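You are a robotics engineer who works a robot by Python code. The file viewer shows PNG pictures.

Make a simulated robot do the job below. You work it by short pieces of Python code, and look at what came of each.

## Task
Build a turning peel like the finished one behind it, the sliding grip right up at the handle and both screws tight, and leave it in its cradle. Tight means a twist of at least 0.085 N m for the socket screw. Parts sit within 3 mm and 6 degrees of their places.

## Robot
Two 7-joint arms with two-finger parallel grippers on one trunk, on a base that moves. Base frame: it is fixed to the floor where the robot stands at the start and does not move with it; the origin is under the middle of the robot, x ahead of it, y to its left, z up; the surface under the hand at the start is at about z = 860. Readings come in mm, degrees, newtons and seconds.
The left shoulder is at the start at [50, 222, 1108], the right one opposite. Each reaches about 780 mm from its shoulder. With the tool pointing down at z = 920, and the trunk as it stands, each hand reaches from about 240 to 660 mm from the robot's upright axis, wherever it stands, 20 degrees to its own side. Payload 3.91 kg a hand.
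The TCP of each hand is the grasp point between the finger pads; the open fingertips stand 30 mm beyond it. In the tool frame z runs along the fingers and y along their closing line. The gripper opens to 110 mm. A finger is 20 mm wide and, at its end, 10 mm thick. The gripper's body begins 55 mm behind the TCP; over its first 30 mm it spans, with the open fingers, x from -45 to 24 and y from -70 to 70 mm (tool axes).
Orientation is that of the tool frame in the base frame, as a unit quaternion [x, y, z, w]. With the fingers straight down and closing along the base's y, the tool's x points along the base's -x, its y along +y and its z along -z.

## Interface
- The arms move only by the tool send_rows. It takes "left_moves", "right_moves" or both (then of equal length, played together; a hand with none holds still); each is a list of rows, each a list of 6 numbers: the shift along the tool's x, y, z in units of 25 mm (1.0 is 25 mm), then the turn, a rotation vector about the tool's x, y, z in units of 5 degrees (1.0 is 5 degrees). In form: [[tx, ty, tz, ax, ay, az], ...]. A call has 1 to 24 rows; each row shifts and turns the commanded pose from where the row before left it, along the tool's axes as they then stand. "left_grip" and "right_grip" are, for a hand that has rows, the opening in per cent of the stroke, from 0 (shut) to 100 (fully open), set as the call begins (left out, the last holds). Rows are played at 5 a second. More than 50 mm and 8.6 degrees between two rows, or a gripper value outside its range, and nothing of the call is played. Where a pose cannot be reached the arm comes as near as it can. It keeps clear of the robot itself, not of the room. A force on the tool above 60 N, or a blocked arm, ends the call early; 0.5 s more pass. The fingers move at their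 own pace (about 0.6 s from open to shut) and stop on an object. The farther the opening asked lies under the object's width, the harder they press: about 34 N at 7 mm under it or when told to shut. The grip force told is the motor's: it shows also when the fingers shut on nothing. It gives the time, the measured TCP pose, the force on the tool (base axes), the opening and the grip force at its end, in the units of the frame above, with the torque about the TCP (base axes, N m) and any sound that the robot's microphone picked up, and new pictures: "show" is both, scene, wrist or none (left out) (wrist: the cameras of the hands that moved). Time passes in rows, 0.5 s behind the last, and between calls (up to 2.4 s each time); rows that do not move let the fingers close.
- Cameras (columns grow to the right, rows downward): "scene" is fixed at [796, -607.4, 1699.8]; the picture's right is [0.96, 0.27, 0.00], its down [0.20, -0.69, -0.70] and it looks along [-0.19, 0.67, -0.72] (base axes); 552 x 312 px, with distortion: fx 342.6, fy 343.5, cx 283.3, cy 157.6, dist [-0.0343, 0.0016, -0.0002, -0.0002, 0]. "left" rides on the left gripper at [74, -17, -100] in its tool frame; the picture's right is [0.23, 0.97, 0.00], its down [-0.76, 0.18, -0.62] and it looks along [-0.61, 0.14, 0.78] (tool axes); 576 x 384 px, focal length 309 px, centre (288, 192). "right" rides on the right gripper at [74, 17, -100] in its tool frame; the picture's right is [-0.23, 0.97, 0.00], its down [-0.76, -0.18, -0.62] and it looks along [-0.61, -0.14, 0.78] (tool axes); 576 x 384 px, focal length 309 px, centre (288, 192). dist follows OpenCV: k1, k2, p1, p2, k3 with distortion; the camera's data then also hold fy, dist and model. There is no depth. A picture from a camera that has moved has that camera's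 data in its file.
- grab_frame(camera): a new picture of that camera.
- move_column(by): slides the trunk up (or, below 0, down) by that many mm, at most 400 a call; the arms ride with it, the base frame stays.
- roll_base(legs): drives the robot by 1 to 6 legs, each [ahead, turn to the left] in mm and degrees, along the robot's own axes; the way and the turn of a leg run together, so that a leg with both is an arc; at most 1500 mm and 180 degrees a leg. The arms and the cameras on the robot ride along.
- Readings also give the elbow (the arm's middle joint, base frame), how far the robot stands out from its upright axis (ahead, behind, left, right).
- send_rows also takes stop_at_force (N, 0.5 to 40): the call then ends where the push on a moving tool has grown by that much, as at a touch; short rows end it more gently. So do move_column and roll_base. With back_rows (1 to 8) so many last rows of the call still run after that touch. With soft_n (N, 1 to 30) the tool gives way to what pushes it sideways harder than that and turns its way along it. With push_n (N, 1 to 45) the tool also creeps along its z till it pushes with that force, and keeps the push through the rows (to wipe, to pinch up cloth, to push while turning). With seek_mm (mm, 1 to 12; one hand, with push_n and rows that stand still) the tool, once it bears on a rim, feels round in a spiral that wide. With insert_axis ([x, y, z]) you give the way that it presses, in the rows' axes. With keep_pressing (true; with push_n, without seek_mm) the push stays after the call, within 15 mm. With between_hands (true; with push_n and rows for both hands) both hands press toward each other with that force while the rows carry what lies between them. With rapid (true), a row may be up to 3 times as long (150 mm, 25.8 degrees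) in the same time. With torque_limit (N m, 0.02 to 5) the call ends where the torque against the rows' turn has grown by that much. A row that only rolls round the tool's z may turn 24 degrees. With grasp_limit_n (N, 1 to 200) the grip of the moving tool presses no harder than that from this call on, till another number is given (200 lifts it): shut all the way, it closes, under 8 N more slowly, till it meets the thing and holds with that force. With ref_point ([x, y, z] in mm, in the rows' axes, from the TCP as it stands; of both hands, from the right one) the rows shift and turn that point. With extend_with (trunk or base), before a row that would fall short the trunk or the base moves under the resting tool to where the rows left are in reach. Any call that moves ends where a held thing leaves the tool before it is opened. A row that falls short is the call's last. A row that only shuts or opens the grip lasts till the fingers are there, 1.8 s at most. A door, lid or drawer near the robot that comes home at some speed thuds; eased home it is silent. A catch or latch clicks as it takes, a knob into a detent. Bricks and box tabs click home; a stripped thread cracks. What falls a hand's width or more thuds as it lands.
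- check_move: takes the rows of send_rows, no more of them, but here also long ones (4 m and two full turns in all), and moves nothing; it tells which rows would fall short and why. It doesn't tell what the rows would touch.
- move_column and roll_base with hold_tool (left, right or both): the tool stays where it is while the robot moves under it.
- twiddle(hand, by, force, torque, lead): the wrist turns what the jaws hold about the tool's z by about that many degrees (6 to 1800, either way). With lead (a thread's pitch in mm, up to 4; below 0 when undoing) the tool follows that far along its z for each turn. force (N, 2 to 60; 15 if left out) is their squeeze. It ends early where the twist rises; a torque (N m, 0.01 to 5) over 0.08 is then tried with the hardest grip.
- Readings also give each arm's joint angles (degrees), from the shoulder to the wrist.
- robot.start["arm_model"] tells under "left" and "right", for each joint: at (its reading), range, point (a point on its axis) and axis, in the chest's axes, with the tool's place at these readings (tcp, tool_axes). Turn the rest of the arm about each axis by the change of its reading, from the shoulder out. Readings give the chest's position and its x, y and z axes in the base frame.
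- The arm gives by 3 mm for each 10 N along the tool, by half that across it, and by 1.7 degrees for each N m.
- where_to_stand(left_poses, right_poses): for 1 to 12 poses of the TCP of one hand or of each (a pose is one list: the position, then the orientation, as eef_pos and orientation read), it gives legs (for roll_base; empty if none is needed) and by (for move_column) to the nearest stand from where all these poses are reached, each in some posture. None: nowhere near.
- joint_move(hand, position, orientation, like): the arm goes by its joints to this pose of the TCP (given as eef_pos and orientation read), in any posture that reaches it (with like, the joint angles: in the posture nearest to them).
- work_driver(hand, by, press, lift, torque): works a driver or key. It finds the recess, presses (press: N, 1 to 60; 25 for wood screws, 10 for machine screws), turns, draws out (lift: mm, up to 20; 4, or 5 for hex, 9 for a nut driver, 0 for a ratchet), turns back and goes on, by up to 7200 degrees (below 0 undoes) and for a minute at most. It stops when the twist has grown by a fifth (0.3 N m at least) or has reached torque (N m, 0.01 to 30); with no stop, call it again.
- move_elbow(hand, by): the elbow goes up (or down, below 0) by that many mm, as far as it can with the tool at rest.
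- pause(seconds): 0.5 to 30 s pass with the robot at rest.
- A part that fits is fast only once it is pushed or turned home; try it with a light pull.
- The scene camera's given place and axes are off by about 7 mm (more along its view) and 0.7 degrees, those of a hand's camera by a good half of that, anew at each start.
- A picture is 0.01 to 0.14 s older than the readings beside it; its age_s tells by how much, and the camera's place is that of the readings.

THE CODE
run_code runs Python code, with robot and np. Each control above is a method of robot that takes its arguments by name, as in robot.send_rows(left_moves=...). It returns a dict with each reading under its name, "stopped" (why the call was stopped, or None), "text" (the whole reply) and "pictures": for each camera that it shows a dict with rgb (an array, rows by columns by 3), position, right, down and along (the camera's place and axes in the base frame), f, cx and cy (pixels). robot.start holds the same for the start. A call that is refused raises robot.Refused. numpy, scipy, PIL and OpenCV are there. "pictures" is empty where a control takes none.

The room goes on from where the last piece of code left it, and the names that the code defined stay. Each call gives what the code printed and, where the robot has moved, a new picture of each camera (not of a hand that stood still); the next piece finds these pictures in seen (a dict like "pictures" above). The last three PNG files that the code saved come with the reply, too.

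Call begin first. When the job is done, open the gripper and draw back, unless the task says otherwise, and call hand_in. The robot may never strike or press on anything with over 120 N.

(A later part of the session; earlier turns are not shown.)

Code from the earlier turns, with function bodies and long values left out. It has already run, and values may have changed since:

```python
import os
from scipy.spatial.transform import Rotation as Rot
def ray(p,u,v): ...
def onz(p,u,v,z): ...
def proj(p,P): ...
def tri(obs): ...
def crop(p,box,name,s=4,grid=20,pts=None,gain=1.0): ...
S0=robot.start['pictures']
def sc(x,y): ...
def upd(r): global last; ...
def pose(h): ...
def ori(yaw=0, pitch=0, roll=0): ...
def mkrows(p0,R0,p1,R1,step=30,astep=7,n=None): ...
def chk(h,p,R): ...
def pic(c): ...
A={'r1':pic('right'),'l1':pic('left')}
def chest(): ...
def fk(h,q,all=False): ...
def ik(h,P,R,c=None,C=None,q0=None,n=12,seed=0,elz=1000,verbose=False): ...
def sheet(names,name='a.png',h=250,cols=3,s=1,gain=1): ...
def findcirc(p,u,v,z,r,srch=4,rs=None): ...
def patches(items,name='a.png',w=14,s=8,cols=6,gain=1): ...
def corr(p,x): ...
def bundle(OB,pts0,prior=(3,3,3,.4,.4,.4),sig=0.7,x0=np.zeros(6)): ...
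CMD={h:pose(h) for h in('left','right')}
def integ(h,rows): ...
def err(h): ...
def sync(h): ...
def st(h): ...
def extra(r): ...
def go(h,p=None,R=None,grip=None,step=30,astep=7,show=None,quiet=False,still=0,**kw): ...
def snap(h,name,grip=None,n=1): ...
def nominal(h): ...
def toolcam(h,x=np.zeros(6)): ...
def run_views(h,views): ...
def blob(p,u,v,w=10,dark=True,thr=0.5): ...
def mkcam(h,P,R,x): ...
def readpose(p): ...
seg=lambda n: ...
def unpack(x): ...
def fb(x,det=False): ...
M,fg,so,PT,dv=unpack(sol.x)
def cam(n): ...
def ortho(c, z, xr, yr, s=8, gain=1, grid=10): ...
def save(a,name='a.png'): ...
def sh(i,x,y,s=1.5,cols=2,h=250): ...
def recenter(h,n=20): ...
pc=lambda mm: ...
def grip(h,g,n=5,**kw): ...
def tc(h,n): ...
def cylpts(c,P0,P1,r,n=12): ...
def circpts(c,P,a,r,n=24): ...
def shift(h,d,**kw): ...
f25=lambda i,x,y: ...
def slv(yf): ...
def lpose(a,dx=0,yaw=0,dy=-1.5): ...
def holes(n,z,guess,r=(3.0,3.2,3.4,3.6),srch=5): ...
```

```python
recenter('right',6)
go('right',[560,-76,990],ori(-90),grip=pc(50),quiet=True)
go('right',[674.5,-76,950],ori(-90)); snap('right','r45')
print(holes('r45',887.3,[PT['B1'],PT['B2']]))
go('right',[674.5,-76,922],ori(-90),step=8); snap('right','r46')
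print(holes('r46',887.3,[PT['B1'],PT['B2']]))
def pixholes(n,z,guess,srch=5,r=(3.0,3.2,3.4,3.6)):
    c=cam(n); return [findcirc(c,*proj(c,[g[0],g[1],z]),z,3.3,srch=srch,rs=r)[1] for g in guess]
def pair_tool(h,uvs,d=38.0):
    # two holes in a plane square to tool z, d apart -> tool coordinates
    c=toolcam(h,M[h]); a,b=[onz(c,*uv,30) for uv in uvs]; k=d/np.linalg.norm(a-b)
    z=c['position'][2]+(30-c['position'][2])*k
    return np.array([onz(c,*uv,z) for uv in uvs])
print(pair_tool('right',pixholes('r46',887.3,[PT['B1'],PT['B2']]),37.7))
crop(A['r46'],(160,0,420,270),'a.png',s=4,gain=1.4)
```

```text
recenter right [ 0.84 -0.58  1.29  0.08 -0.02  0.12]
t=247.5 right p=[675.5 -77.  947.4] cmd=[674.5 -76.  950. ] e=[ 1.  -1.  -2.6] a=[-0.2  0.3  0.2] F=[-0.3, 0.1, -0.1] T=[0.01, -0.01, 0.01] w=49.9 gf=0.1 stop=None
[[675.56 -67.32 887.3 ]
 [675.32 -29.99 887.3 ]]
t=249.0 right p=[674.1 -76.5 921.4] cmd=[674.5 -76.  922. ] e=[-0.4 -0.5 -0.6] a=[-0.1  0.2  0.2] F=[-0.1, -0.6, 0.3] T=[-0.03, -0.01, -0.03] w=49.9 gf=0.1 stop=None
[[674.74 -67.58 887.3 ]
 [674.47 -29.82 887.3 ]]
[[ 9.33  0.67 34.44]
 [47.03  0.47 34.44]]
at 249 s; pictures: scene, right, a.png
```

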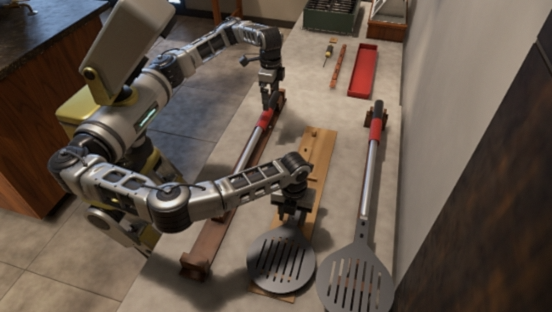

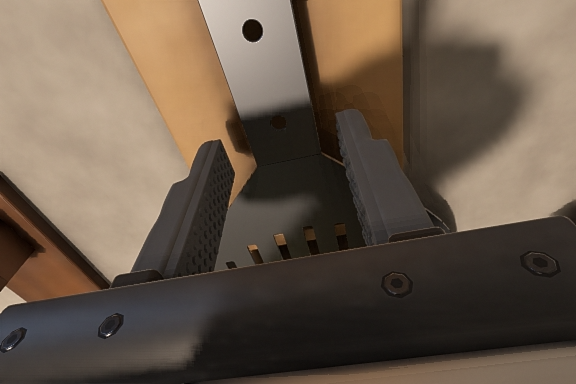

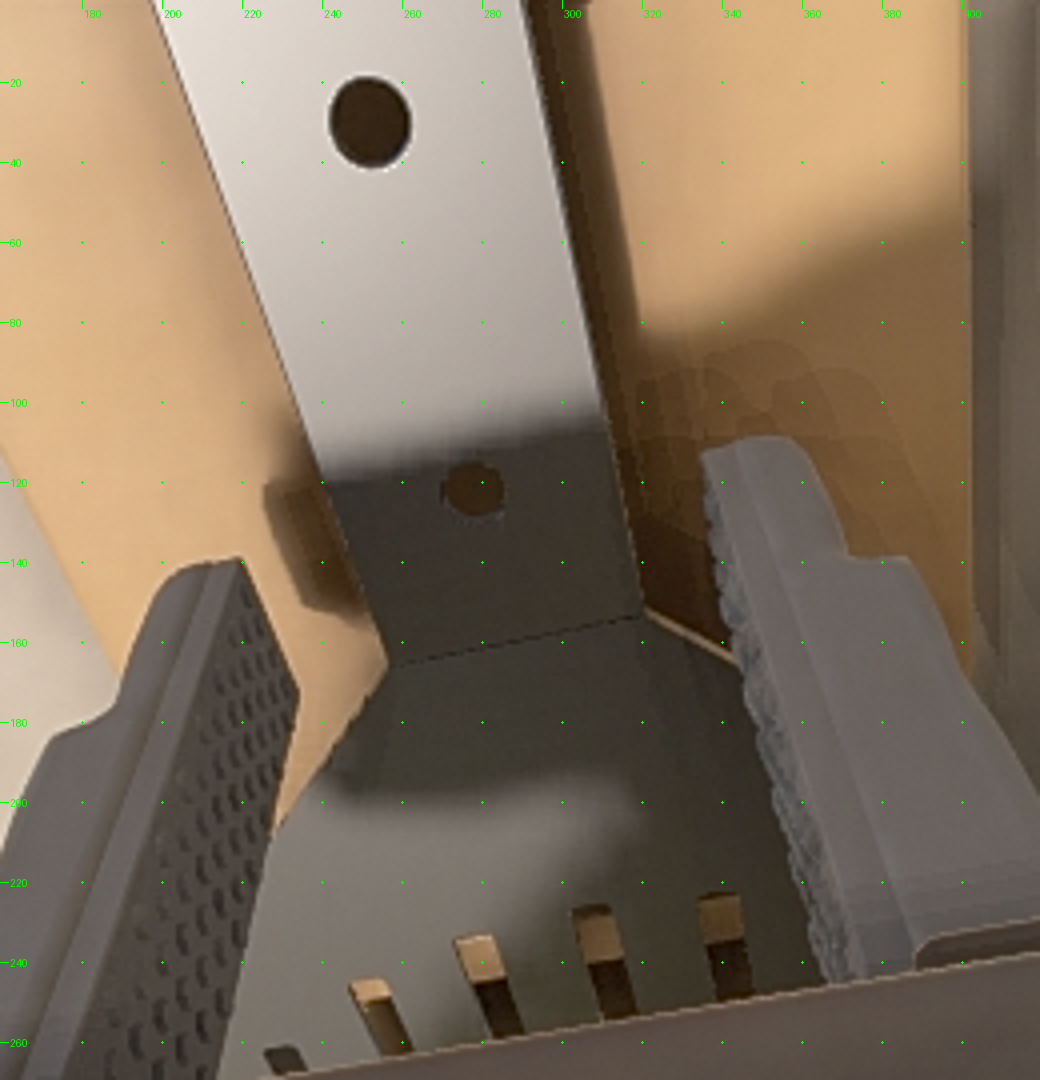

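```python
shift('right',[2,0.6,0])
shift('right',[0,0,10],step=2.5,stop_at_force=4)
grip('right',pc(38),n=3); grip('right',0,grasp_limit_n=200,n=5)
snap('right','r47'); print(pair_tool('right',pixholes('r47',887.3,[PT['B1'],PT['B2']]),37.7))
shift('right',[0,0,-12],step=2,still=4)
snap('right','r48')
c=tc('right','r48')
crop(A['r48'],(160,0,420,270),'a.png',s=4,gain=1.4)
crop(A['r47'],(160,0,420,270),'b.png',s=4,gain=1.4)
```

```text
t=249.8 right p=[676.8 -74.7 921.3] cmd=[675.1 -74.  922. ] e=[ 1.7 -0.7 -0.7] a=[ 0.   0.2 -0. ] F=[-0.2, -0.2, 0.3] T=[0.02, -0.01, -0.03] w=49.9 gf=0.2 stop=None
t=250.9 right p=[675.3 -75.4 911.7] cmd=[675.1 -74.  912. ] e=[ 0.2 -1.4 -0.3] a=[-0.1  0.2 -0. ] F=[0.3, 0.2, 0.5] T=[0.0, 0.03, 0.04] w=49.9 gf=0.1 stop=None
t=252.1 right p=[674.2 -75.1 911.1] cmd=[675.1 -74.  912. ] e=[-0.9 -1.1 -0.9] a=[-0.1  0.1  0.2] F=[0.9, -0.3, 0.5] T=[0.02, -0.03, 0.02] w=37.7 gf=0.0 stop=None
   left_mean force [-0.32, 0.04, 0.23]
   right_mean force [-0.02, -0.18, 0.12]
t=253.5 right p=[674.1 -75.1 911.1] cmd=[675.1 -74.  912. ] e=[-1.  -1.1 -0.9] a=[0.  0.2 0.1] F=[-1.1, -0.3, -0.6] T=[0.04, 0.0, 0.02] w=31.5 gf=34.3 stop=None
   left_mean force [-0.01, 0.0, 0.17]
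   right_mean force [-0.21, 0.0, -0.26]
[[ 7.62  0.02 24.61]
 [45.32 -0.37 24.61]]
t=255.9 right p=[675.8 -75.8 921.3] cmd=[675.1 -74.  924. ] e=[ 0.7 -1.8 -2.7] a=[-0.1  0.1  0.1] F=[-1.0, 0.1, -1.6] T=[0.17, -0.02, 0.0] w=31.5 gf=34.3 stop=None
   left_mean force [0.1, 0.31, -0.01]
   right_mean force [0.14, 0.06, -1.24]
at 256 s; pictures: scene, right, a.png, b.png
```

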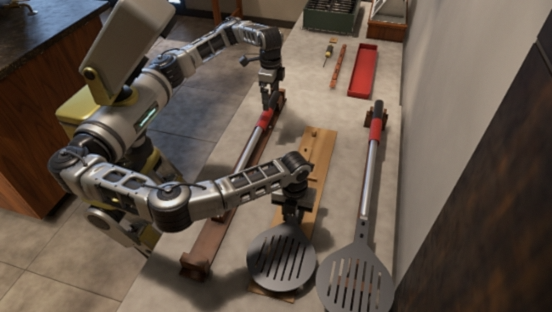

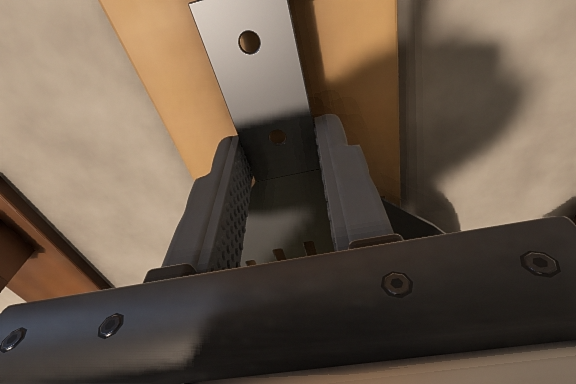

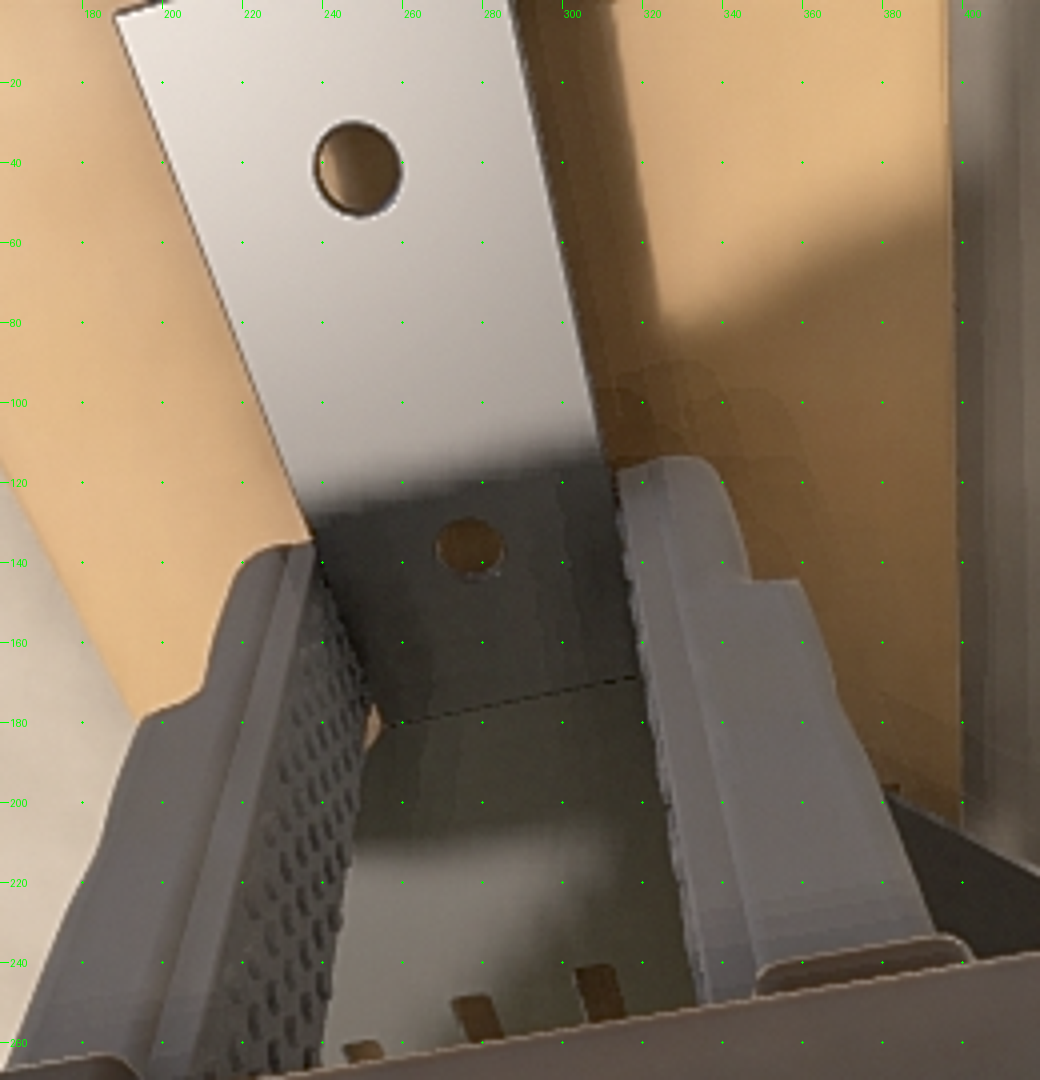

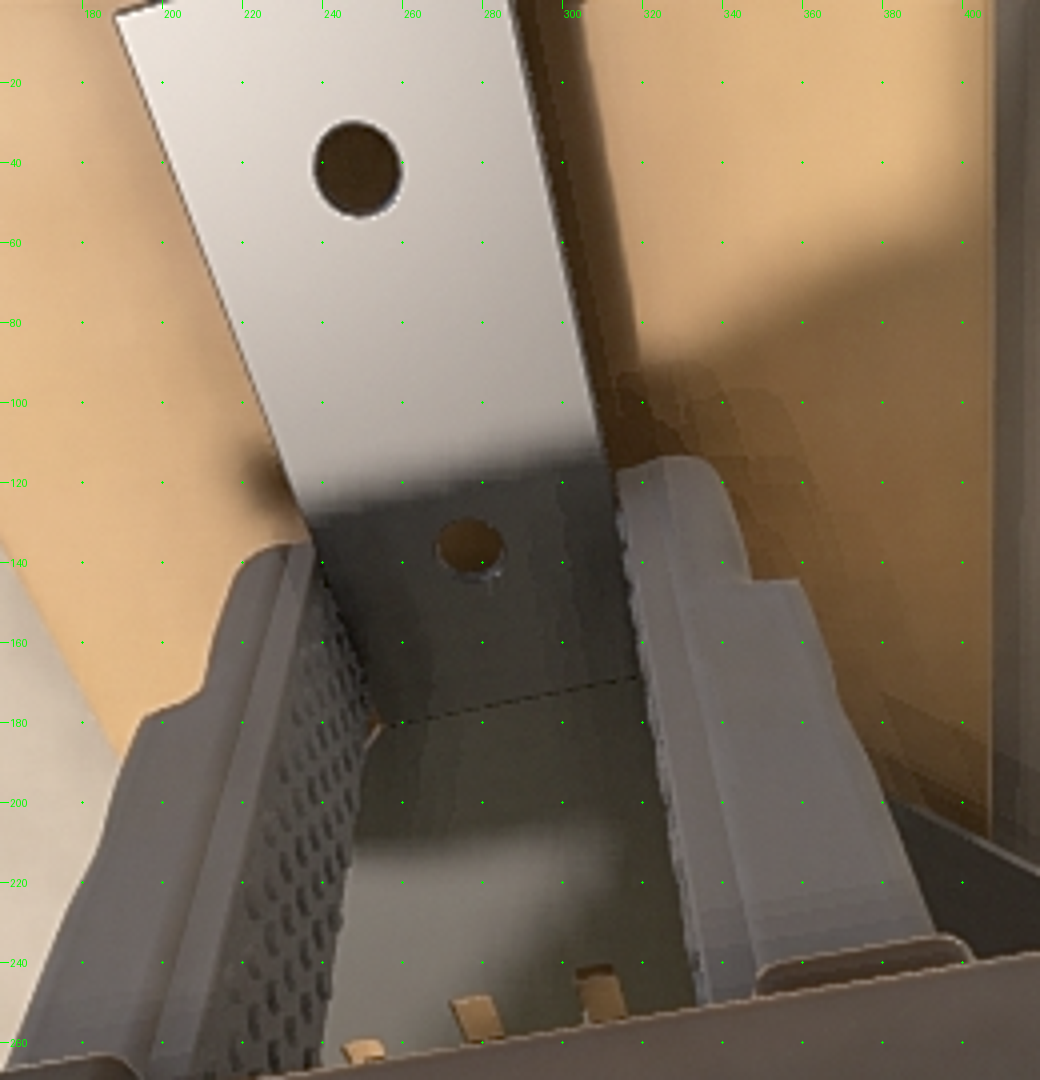

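```python
print('model screw',tri([(cam('r4'),262,152),(S0['scene'],*sc(806,943))]))
go('right',[635,-74,930],step=8)
go('right',[625,-74,962],step=8)
go('right',[465.5,-118.8,962],step=12)
go('right',[465.5,-118.8,942],step=5,still=2)
snap('right','r49')
Bt=pair_tool('right',[findcirc(tc('right','r49'),*proj(tc('right','r49'),g),24.6,3.5,srch=4,rs=[3.3,3.5])[1] for g in([7.62,0,24.6],[45.3,-.37,24.6])],37.7);print(Bt)
crop(A['r49'],(160,0,420,270),'a.png',s=4,gain=1.4,pts=[q for k in([465.5,-111.2,906],[465.5,-73.5,906]) for q in circpts(cam('r49'),k,[0,0,1],3.3,12)])
```

```text
model screw (array([ 860.13, -111.99,  949.27]), [[-2.1, -1.1], [0.5, -0.7]])
t=257.7 right p=[634.5 -74.7 929.8] cmd=[635. -74. 930.] e=[-0.5 -0.7 -0.2] a=[-0.2  0.   0.2] F=[0.8, -0.8, -1.3] T=[0.12, 0.01, -0.02] w=31.5 gf=34.4 stop=None
t=259.1 right p=[623.8 -75.1 962.4] cmd=[625. -74. 962.] e=[-1.2 -1.1  0.4] a=[-0.1  0.1  0.2] F=[-1.1, -0.2, -0.8] T=[0.12, -0.02, 0.02] w=31.5 gf=33.9 stop=None
t=262.3 right p=[ 464.8 -119.5  962.3] cmd=[ 465.5 -118.8  962. ] e=[-0.7 -0.7  0.3] a=[ 0.  -0.   0.2] F=[0.4, 0.1, -1.5] T=[0.14, -0.04, 0.02] w=31.5 gf=34.4 stop=None
t=263.5 right p=[ 464.9 -119.6  943. ] cmd=[ 465.5 -118.8  942. ] e=[-0.6 -0.8  1. ] a=[-0.1  0.1  0.2] F=[-0.1, 0.4, -1.5] T=[0.12, 0.0, 0.01] w=31.5 gf=34.1 stop=None
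   left_mean force [0.28, 0.01, -0.14]
   right_mean force [0.07, 0.08, -1.37]
[[ 7.38 -0.15 24.76]
 [45.07 -0.68 24.76]]
at 264 s; pictures: scene, right, a.png
```

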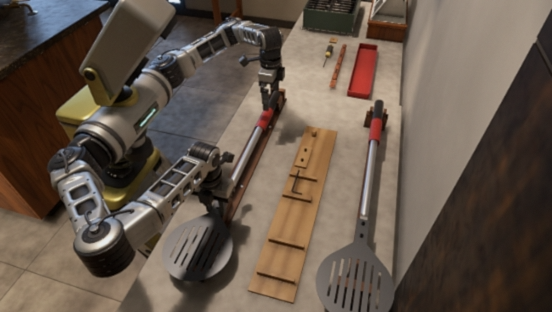

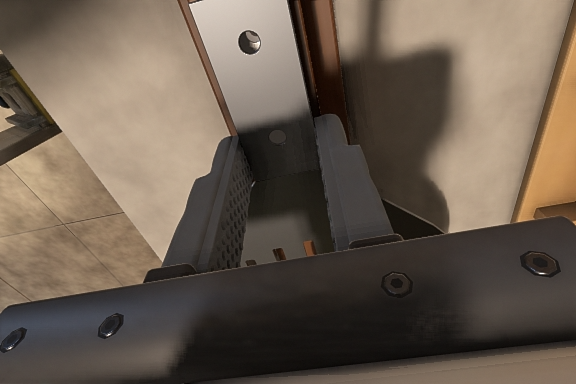

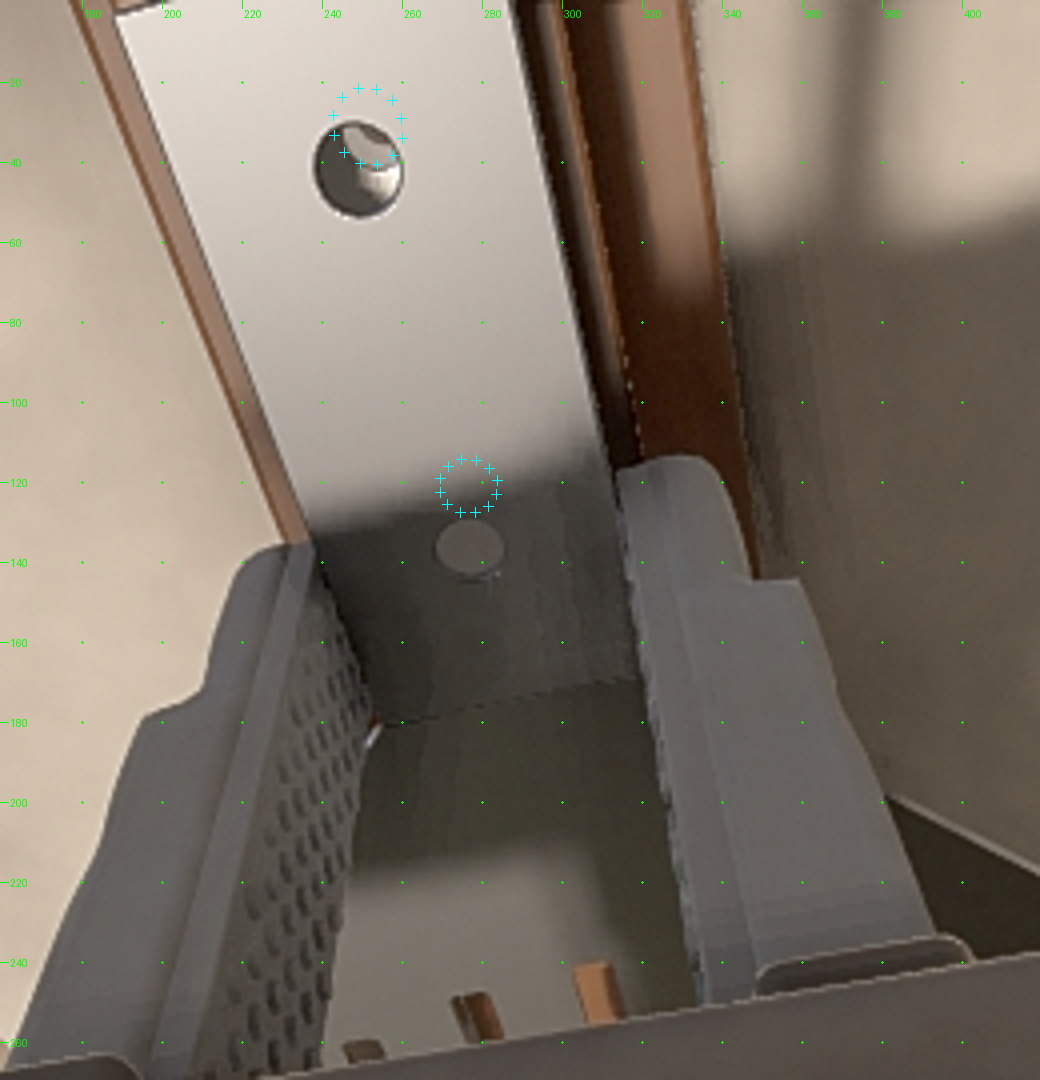

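```python
def toolholes(h,n,guess,z,srch=6,rs=(3.1,3.3,3.5)):
    c=tc(h,n); return [findcirc(c,*proj(c,[g[0],g[1],z]),z,3.3,srch=srch,rs=rs) for g in guess]
res=[]
for dy in(-36,45):
    go('right',[465.5+dy,-118.8,942],step=8,still=2); snap('right','tmp%d'%dy)
    b=toolholes('right','tmp%d'%dy,[(8,-dy+.8),(45.7,-dy+.8)],36.5); res.append(b)
    print(dy,pair_tool('right',[q[1] for q in b],37.7)+[0,dy,0])
go('right',[465.5,-118.8,942],step=8)
patches([(n,A[n],q[1],q[3]) for n,b in zip(('tmp-36','tmp45'),res) for q in b],w=20,s=7,cols=4,gain=1.4)
c1=tc('right','tmp-36');c2=tc('right','tmp45');c1['position']=c1['position']+[0,-36,0];c2['position']=c2['position']+[0,45,0]
for i in(0,1): print(tri([(c1,*res[0][i][1]),(c2,*res[1][i][1])]))
```

```text
t=265.3 right p=[ 430.2 -120.   940.7] cmd=[ 429.5 -118.8  942. ] e=[ 0.7 -1.2 -1.3] a=[-0.2  0.2  0.2] F=[0.4, -0.1, -1.9] T=[0.15, -0.02, 0.01] w=31.5 gf=34.0 stop=None
   left_mean force [-0.04, 0.14, 0.33]
   right_mean force [-0.76, 0.33, -1.55]
-36 [[ 8.75 -1.04 34.13]
 [46.45 -1.18 34.13]]
t=268.3 right p=[ 509.6 -121.1  940.2] cmd=[ 510.5 -118.8  942. ] e=[-0.9 -2.3 -1.8] a=[-0.2  0.2  0. ] F=[-1.0, -0.2, -1.5] T=[0.14, 0.02, 0.0] w=31.5 gf=34.2 stop=None
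   left_mean force [0.03, -0.21, -0.24]
   right_mean force [0.48, -0.14, -1.0]
45 [[ 9.91  0.34 34.78]
 [47.61  0.3  34.78]]
t=270.3 right p=[ 466.6 -120.6  943.4] cmd=[ 465.5 -118.8  942. ] e=[ 1.1 -1.8  1.4] a=[-0.2  0.2  0. ] F=[0.2, 0.4, -1.1] T=[0.14, 0.01, -0.02] w=31.5 gf=34.2 stop=None
(array([ 8.33, -0.72, 36.65]), [[-0.2, -1.6], [0.4, 1.4]])
(array([46.64, -0.81, 36.93]), [[-0.2, -2.0], [0.7, 1.7]])
at 270 s; pictures: scene, a.png
```

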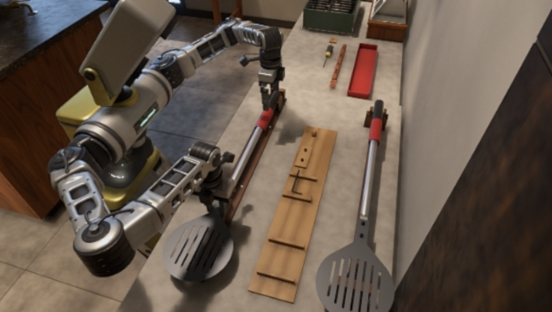

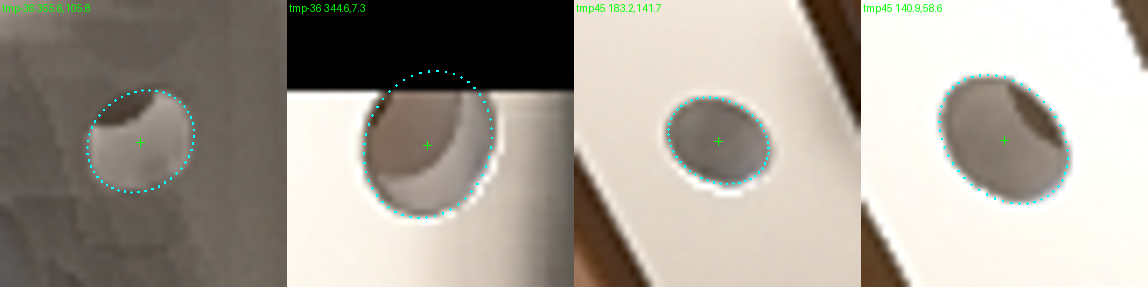

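```python
def turn(h,rv,about=(0,0,0),d=(0,0,0),**kw):
    p,R=CMD[h]; Q=Rot.from_rotvec(np.radians(rv)); a=np.array(about,float)
    return go(h,p+R.apply(a-Q.apply(a)+np.array(d)),R*Q,**kw)
turn('right',[0,0,.6],about=(7.4,0,25),d=(1.5,0,0))
shift('right',[0,0,4],step=2)
r=shift('right',[0,0,6],step=.6,stop_at_force=3)
snap('right','r50',n=3); st('right')
def holeview(h,n,B,zt,name='a.png',gain=1.8):
    c=tc(h,n); ims=[]
    for b in B:
        ims.append(ortho(c,b[2],(b[0]-7,b[0]+7),(b[1]-7,b[1]+7),s=45,gain=gain,grid=1))
    save(np.hstack(ims),name)
    for b in B: print('parallax of a point straight below at the tang top',(onz(c,*proj(c,[b[0],b[1],zt]),b[2])-b)[:2])
holeview('right','r50',Bt,Bt[0,2]+3.5)
```

```text
t=270.7 right p=[ 466.6 -119.   942.4] cmd=[ 465.4 -117.3  942. ] e=[ 1.2 -1.7  0.4] a=[0.1 0.1 0.3] F=[0.5, 0.3, -1.0] T=[0.11, 0.01, -0.03] w=31.5 gf=33.5 stop=None
t=271.5 right p=[ 465.9 -117.6  938.2] cmd=[ 465.4 -117.3  938. ] e=[ 0.5 -0.3  0.2] a=[0.3 0.2 0.3] F=[-0.5, -0.1, -1.7] T=[0.14, 0.02, 0.04] w=31.5 gf=33.8 stop=None
t=273.4 right p=[ 465.9 -118.9  935. ] cmd=[ 465.4 -117.3  932. ] e=[ 0.5 -1.6  3. ] a=[ 0.2 -0.   0.3] F=[-0.3, -1.1, 0.7] T=[0.08, -0.05, -0.04] w=31.5 gf=33.6 stop=stopped in row 7 (right hand): the force on the tool changed by as much as was asked; the commanded pose now lies on the row's line, as far along as the tool got
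   stopped in row 7 (right hand) the force on the tool changed by as much as was asked; the commanded pose now lies on the row's line, as far along as the tool got
   (resynced)
t=274.1 right p=[ 465.9 -118.9  935. ] cmd=[ 465.9 -118.9  935. ] e=[0. 0. 0.] a=[0. 0. 0.] F=[-0.1, -0.3, -0.4] T=[0.07, 0.01, -0.02] w=31.5 gf=34.2 stop=None
parallax of a point straight below at the tang top [1.73 0.52]
parallax of a point straight below at the tang top [0.64 0.53]
at 274 s; pictures: scene, right, a.png
```

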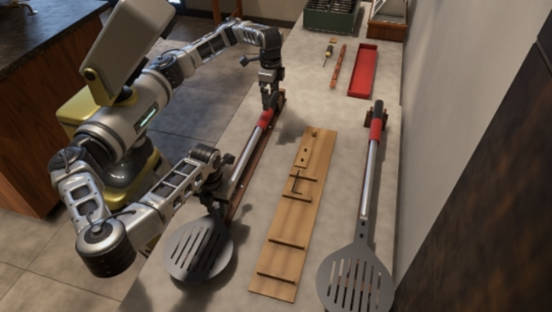

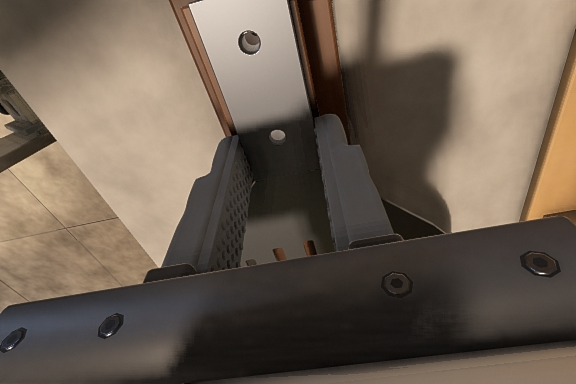

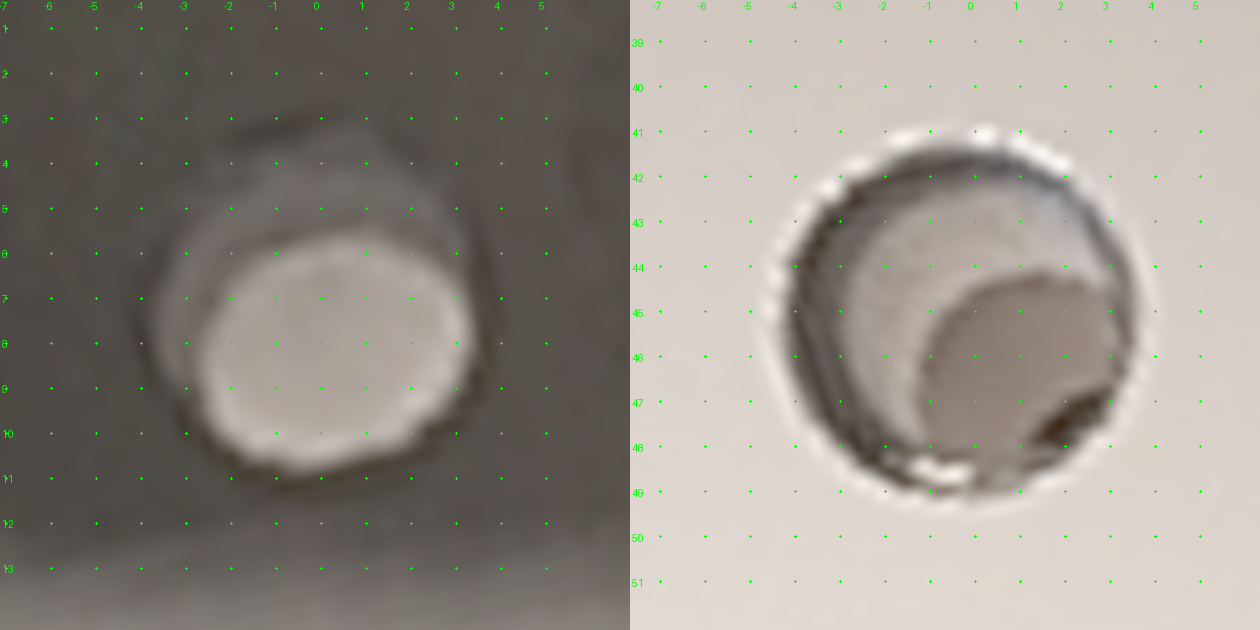

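```python
grip('right',pc(36),n=4)
snap('right','r51')
grip('right',pc(46),n=3)
shift('right',[0,0,-25],step=5)
go('right',[465.5,-160,975],ori(-90),grip=100); snap('right','r52')
go('right',[500,-110,965],ori(-180)); snap('right','r53')
ims=[]
for n in('r52','r53'):
    c=cam(n); print(n,c['position'])
    row=[]
    for b in([465.5,-111.2],[465.5,-73.5]):
        row.append(ortho(c,907.5,(b[0]-7,b[0]+7),(b[1]-7,b[1]+7),s=40,gain=1.5,grid=1))
    ims.append(np.hstack(row))
save(np.vstack(ims))
holeview('right','r51',Bt+[0,0,2],0,'b.png')
```

```text
t=275.3 right p=[ 466.1 -118.3  935.5] cmd=[ 465.9 -118.9  935. ] e=[0.2 0.6 0.5] a=[0. 0. 0.] F=[0.8, -0.2, 1.0] T=[-0.01, -0.01, -0.01] w=35.7 gf=0.0 stop=None
   left_mean force [-0.03, 0.01, 0.1]
   right_mean force [-0.31, -0.02, 0.13]
t=276.6 right p=[ 466.  -118.3  935.5] cmd=[ 465.9 -118.9  935. ] e=[0.1 0.6 0.5] a=[0. 0. 0.] F=[0.1, -0.5, -0.1] T=[0.0, 0.0, -0.01] w=45.5 gf=0.1 stop=None
   left_mean force [0.02, 0.08, 0.05]
   right_mean force [-0.06, 0.12, -0.01]
t=278.1 right p=[ 467.  -120.6  960.9] cmd=[ 465.9 -119.   960. ] e=[ 1.1 -1.6  0.9] a=[0. 0. 0.] F=[-0.5, -0.5, 0.3] T=[0.0, 0.0, 0.0] w=45.5 gf=0.1 stop=None
t=279.1 right p=[ 466.6 -159.3  974.5] cmd=[ 465.5 -160.   975. ] e=[ 1.1  0.7 -0.5] a=[-0.1 -0.2 -0.3] F=[0.1, 0.0, 0.1] T=[-0.01, 0.04, 0.0] w=110.0 gf=0.2 stop=None
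t=282.4 right p=[ 498.6 -110.4  965.3] cmd=[ 500. -110.  965.] e=[-1.4 -0.4  0.3] a=[-0.3  0.  -0.2] F=[0.9, -0.2, 0.2] T=[0.01, -0.01, 0.03] w=110.0 gf=0.1 stop=None
r52 [ 485.5   -91.66 1067.44]
r53 [ 565.86 -127.8  1057.81]
parallax of a point straight below at the tang top [-17.25  -5.15]
parallax of a point straight below at the tang top [-6.39 -5.3 ]
at 283 s; pictures: scene, right, a.png, b.png
```

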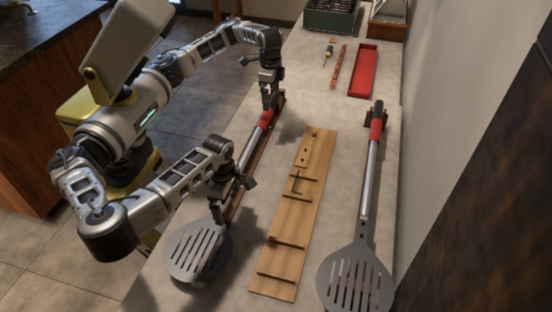

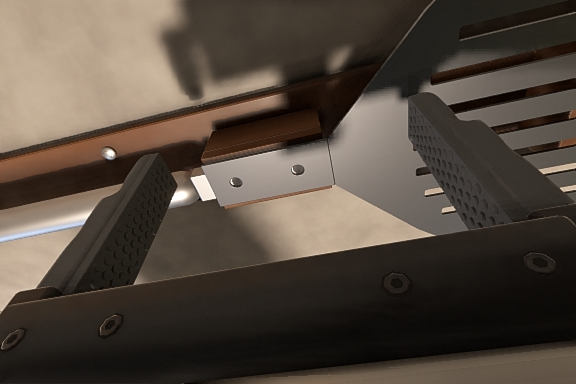

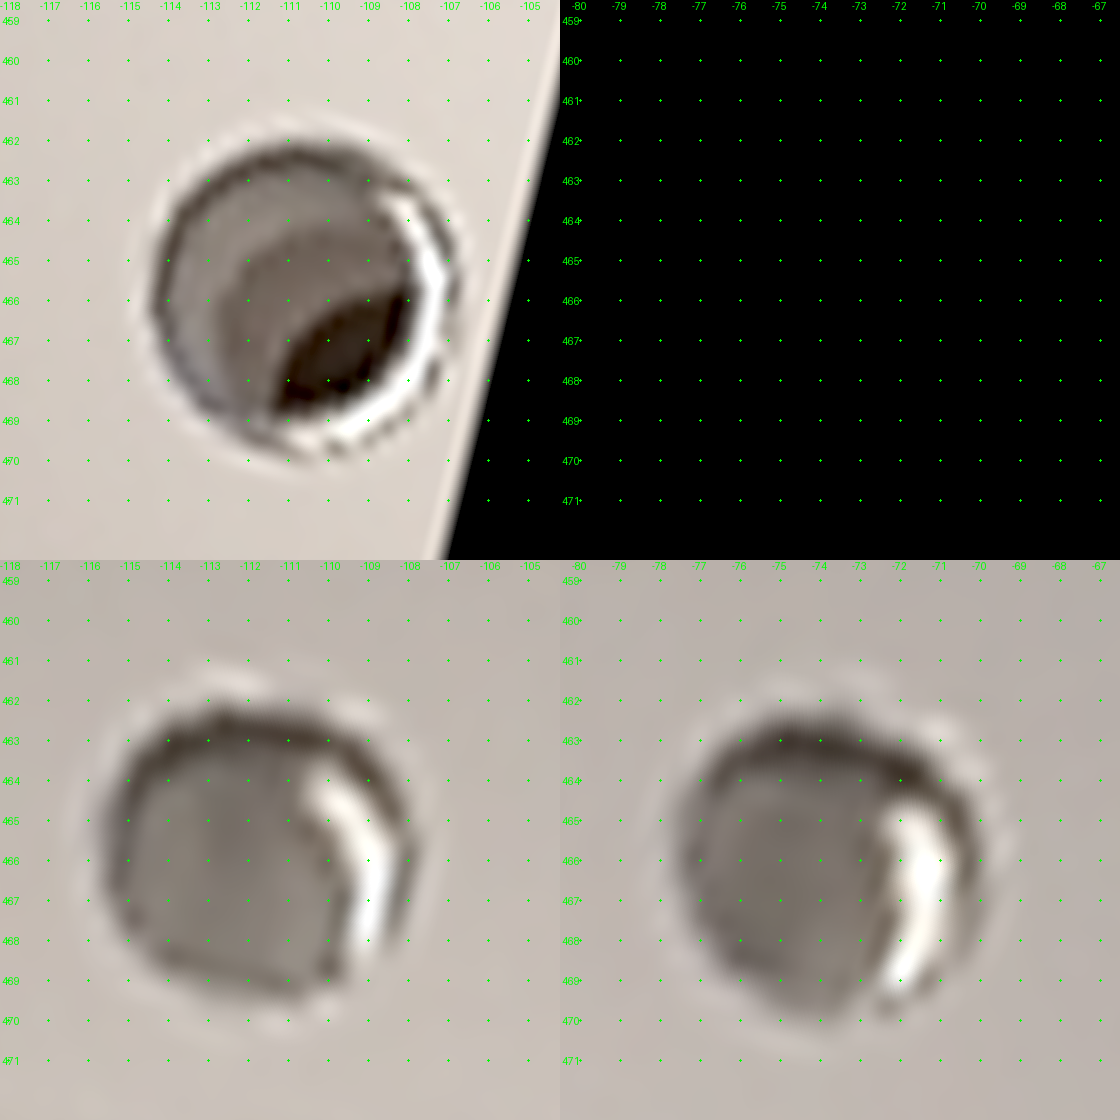

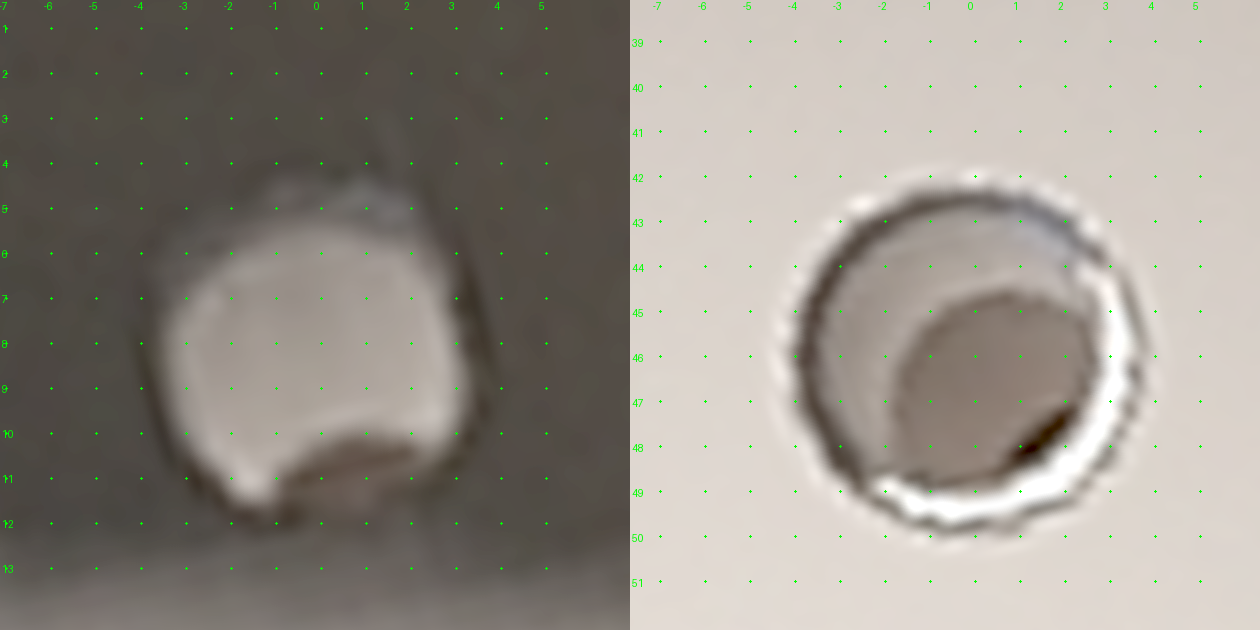

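```python
go('right',[500,-130,1020],ori(-180),quiet=True)
go('right',[480,-360,1050],ori(-180))
recenter('left',4)
go('left',[560,172.5,990],ori(0),grip=pc(30),quiet=True)
go('left',[590,172.5,935],ori(0,25)); snap('left','l50')
go('left',[645.3,172.5,935],ori(0)); snap('left','l51')
save(np.hstack([np.array(crop(A[n],tuple(int(v) for v in np.r_[proj(cam(n),PT['S1'])-28,proj(cam(n),PT['S1'])+28].round()) if False else (lambda u:(u[0]-28,u[1]-28,u[0]+28,u[1]+28))(proj(cam(n),PT['S1']).round().astype(int)),'a.png',s=12,gain=2,grid=10,pts=circpts(cam(n),[645.3,172.5,884],[0,0,1],5,16)+circpts(cam(n),[645.3,172.5,878],[0,0,1],5,16))) for n in('l50','l51')]))
```

```text
t=285.7 right p=[ 475.8 -359.9 1051.9] cmd=[ 480. -360. 1050.] e=[-4.2  0.1  1.9] a=[-0.3 -0.1 -0. ] F=[0.5, 0.4, 0.1] T=[0.01, 0.02, -0.03] w=110.0 gf=0.0 stop=None
recenter left [-1.35 -1.25  1.35 -0.11 -0.08  0.11]
t=288.6 left p=[593.2 172.7 934.8] cmd=[590.  172.5 935. ] e=[ 3.2  0.2 -0.2] a=[ 0.   0.  -0.1] F=[-0.8, 0.0, -0.5] T=[-0.03, 0.01, 0.01] w=67.7 gf=0.0 stop=None
t=290.8 left p=[645.3 172.7 934.8] cmd=[645.3 172.5 935. ] e=[-0.   0.2 -0.2] a=[ 0.1  0.  -0.2] F=[0.4, 0.2, 0.6] T=[0.01, 0.0, -0.01] w=35.0 gf=0.1 stop=None
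at 291 s; pictures: scene, right, left, a.png
```

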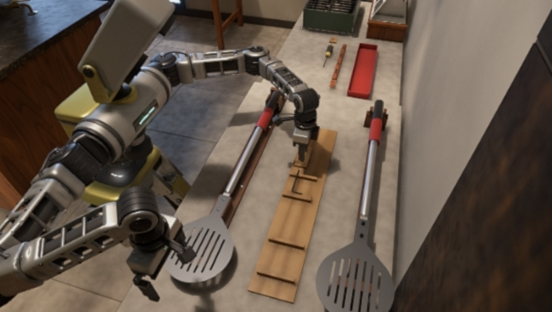

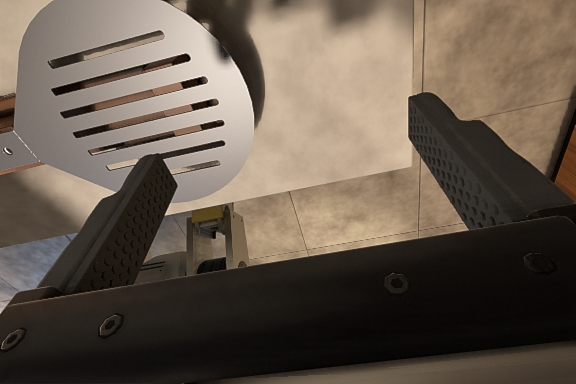

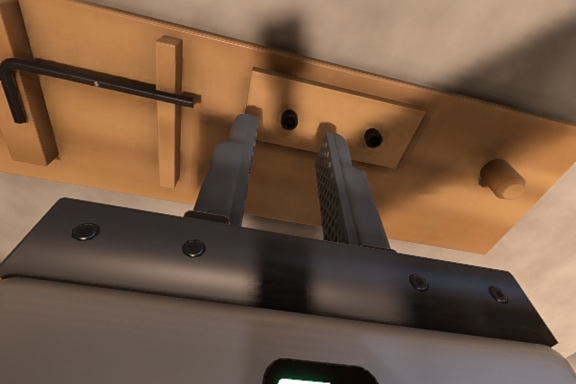

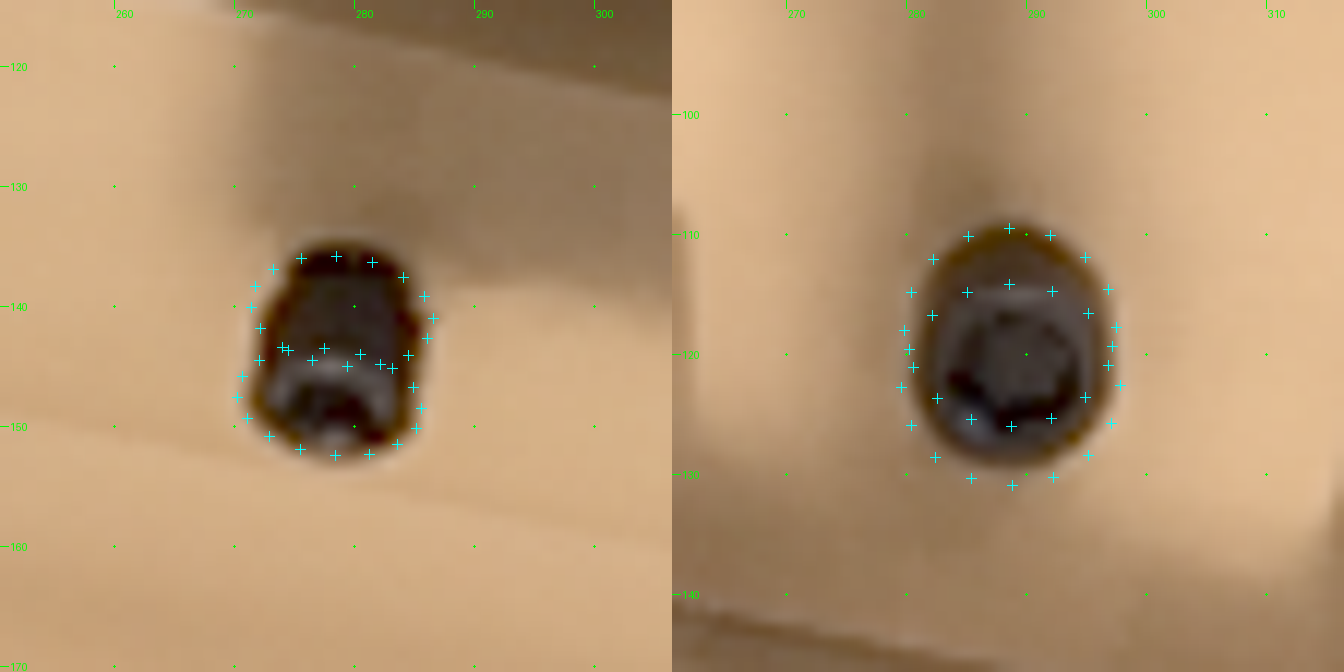

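```python
go('left',[645.0,172.4,909],grip=pc(22),step=4,stop_at_force=4,grasp_limit_n=200)
snap('left','l52',n=2)
def screwview(h,n,P,name='a.png',hh=5.5,r=4.8,w=30,extra_pts=[],gain=2):
    c=tc(h,n); u=proj(c,P).round().astype(int)
    return np.array(crop(A[n],(u[0]-w,u[1]-w,u[0]+w,u[1]+w),name,s=12,gain=gain,grid=10,pts=circpts(c,P,[0,0,1],r,16)+circpts(c,np.array(P)+[0,0,hh],[0,0,1],r,16)+extra_pts))
screwview('left','l52',[0,0,24.7],w=40);
```

```text
t=293.0 left p=[646.3 172.8 910.4] cmd=[645.  172.4 909. ] e=[1.3 0.4 1.4] a=[ 0.   0.1 -0.2] F=[0.5, 0.3, -0.1] T=[0.0, -0.02, -0.02] w=22.0 gf=0.1 stop=None
at 293 s; pictures: scene, left, a.png
```

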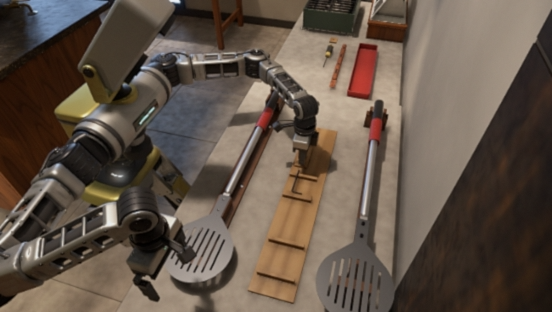

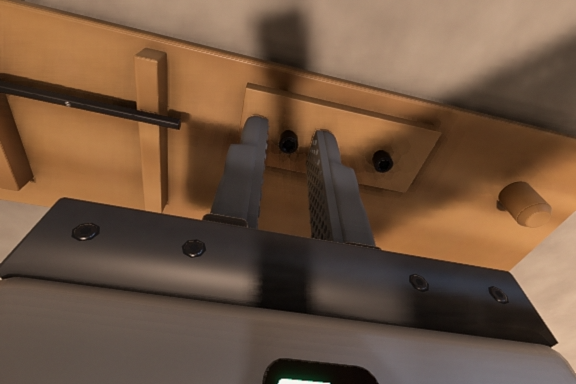

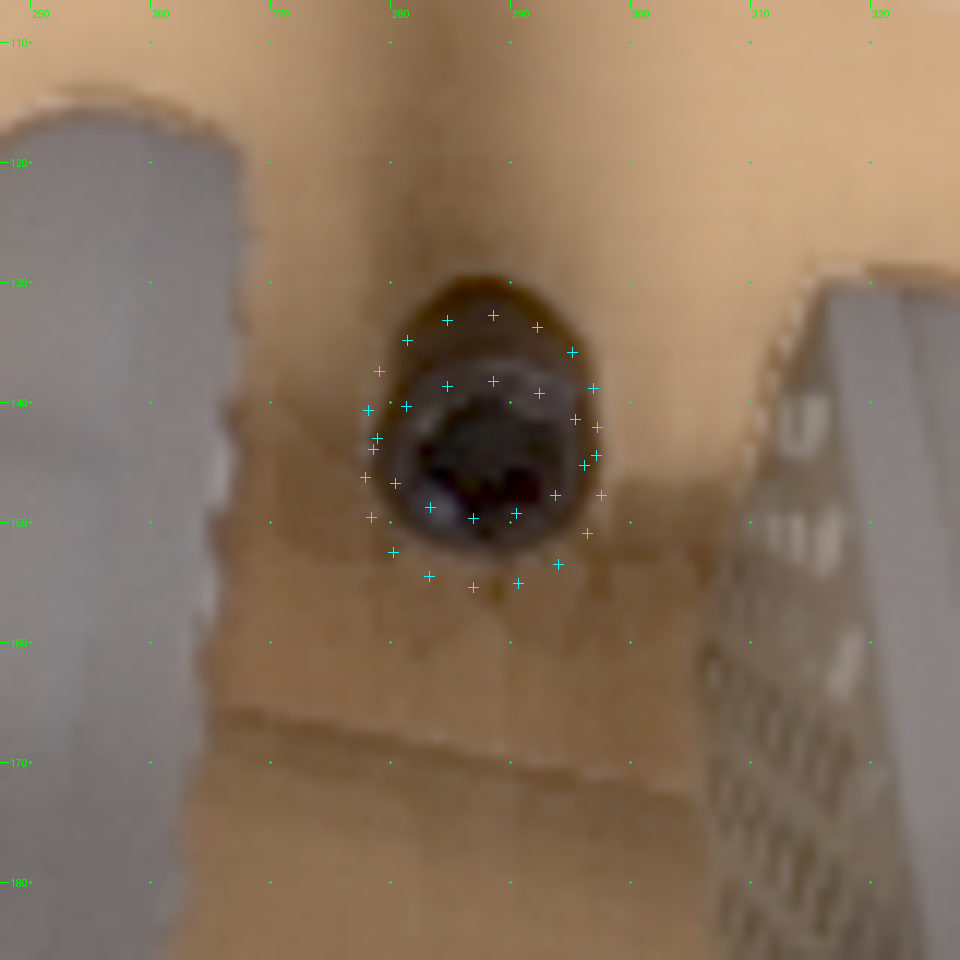

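```python
def fithead(h,n,P,r=4.6,srch=5):
    # fit the silhouette's centroid
    c=tc(h,n); return blob(A[n],*proj(c,P),w=14)
turn('left',[0,0,-90]); snap('left','l53',n=2)
a=screwview('left','l53',[0,0,24.7],w=40)
```

```text
t=296.5 left p=[646.3 171.7 909. ] cmd=[645.  172.4 909. ] e=[ 1.3 -0.7 -0. ] a=[-0.2  0.1  0.2] F=[-0.9, -0.3, 0.5] T=[0.01, 0.0, 0.01] w=22.0 gf=0.0 stop=None
at 297 s; pictures: scene, left, a.png
```

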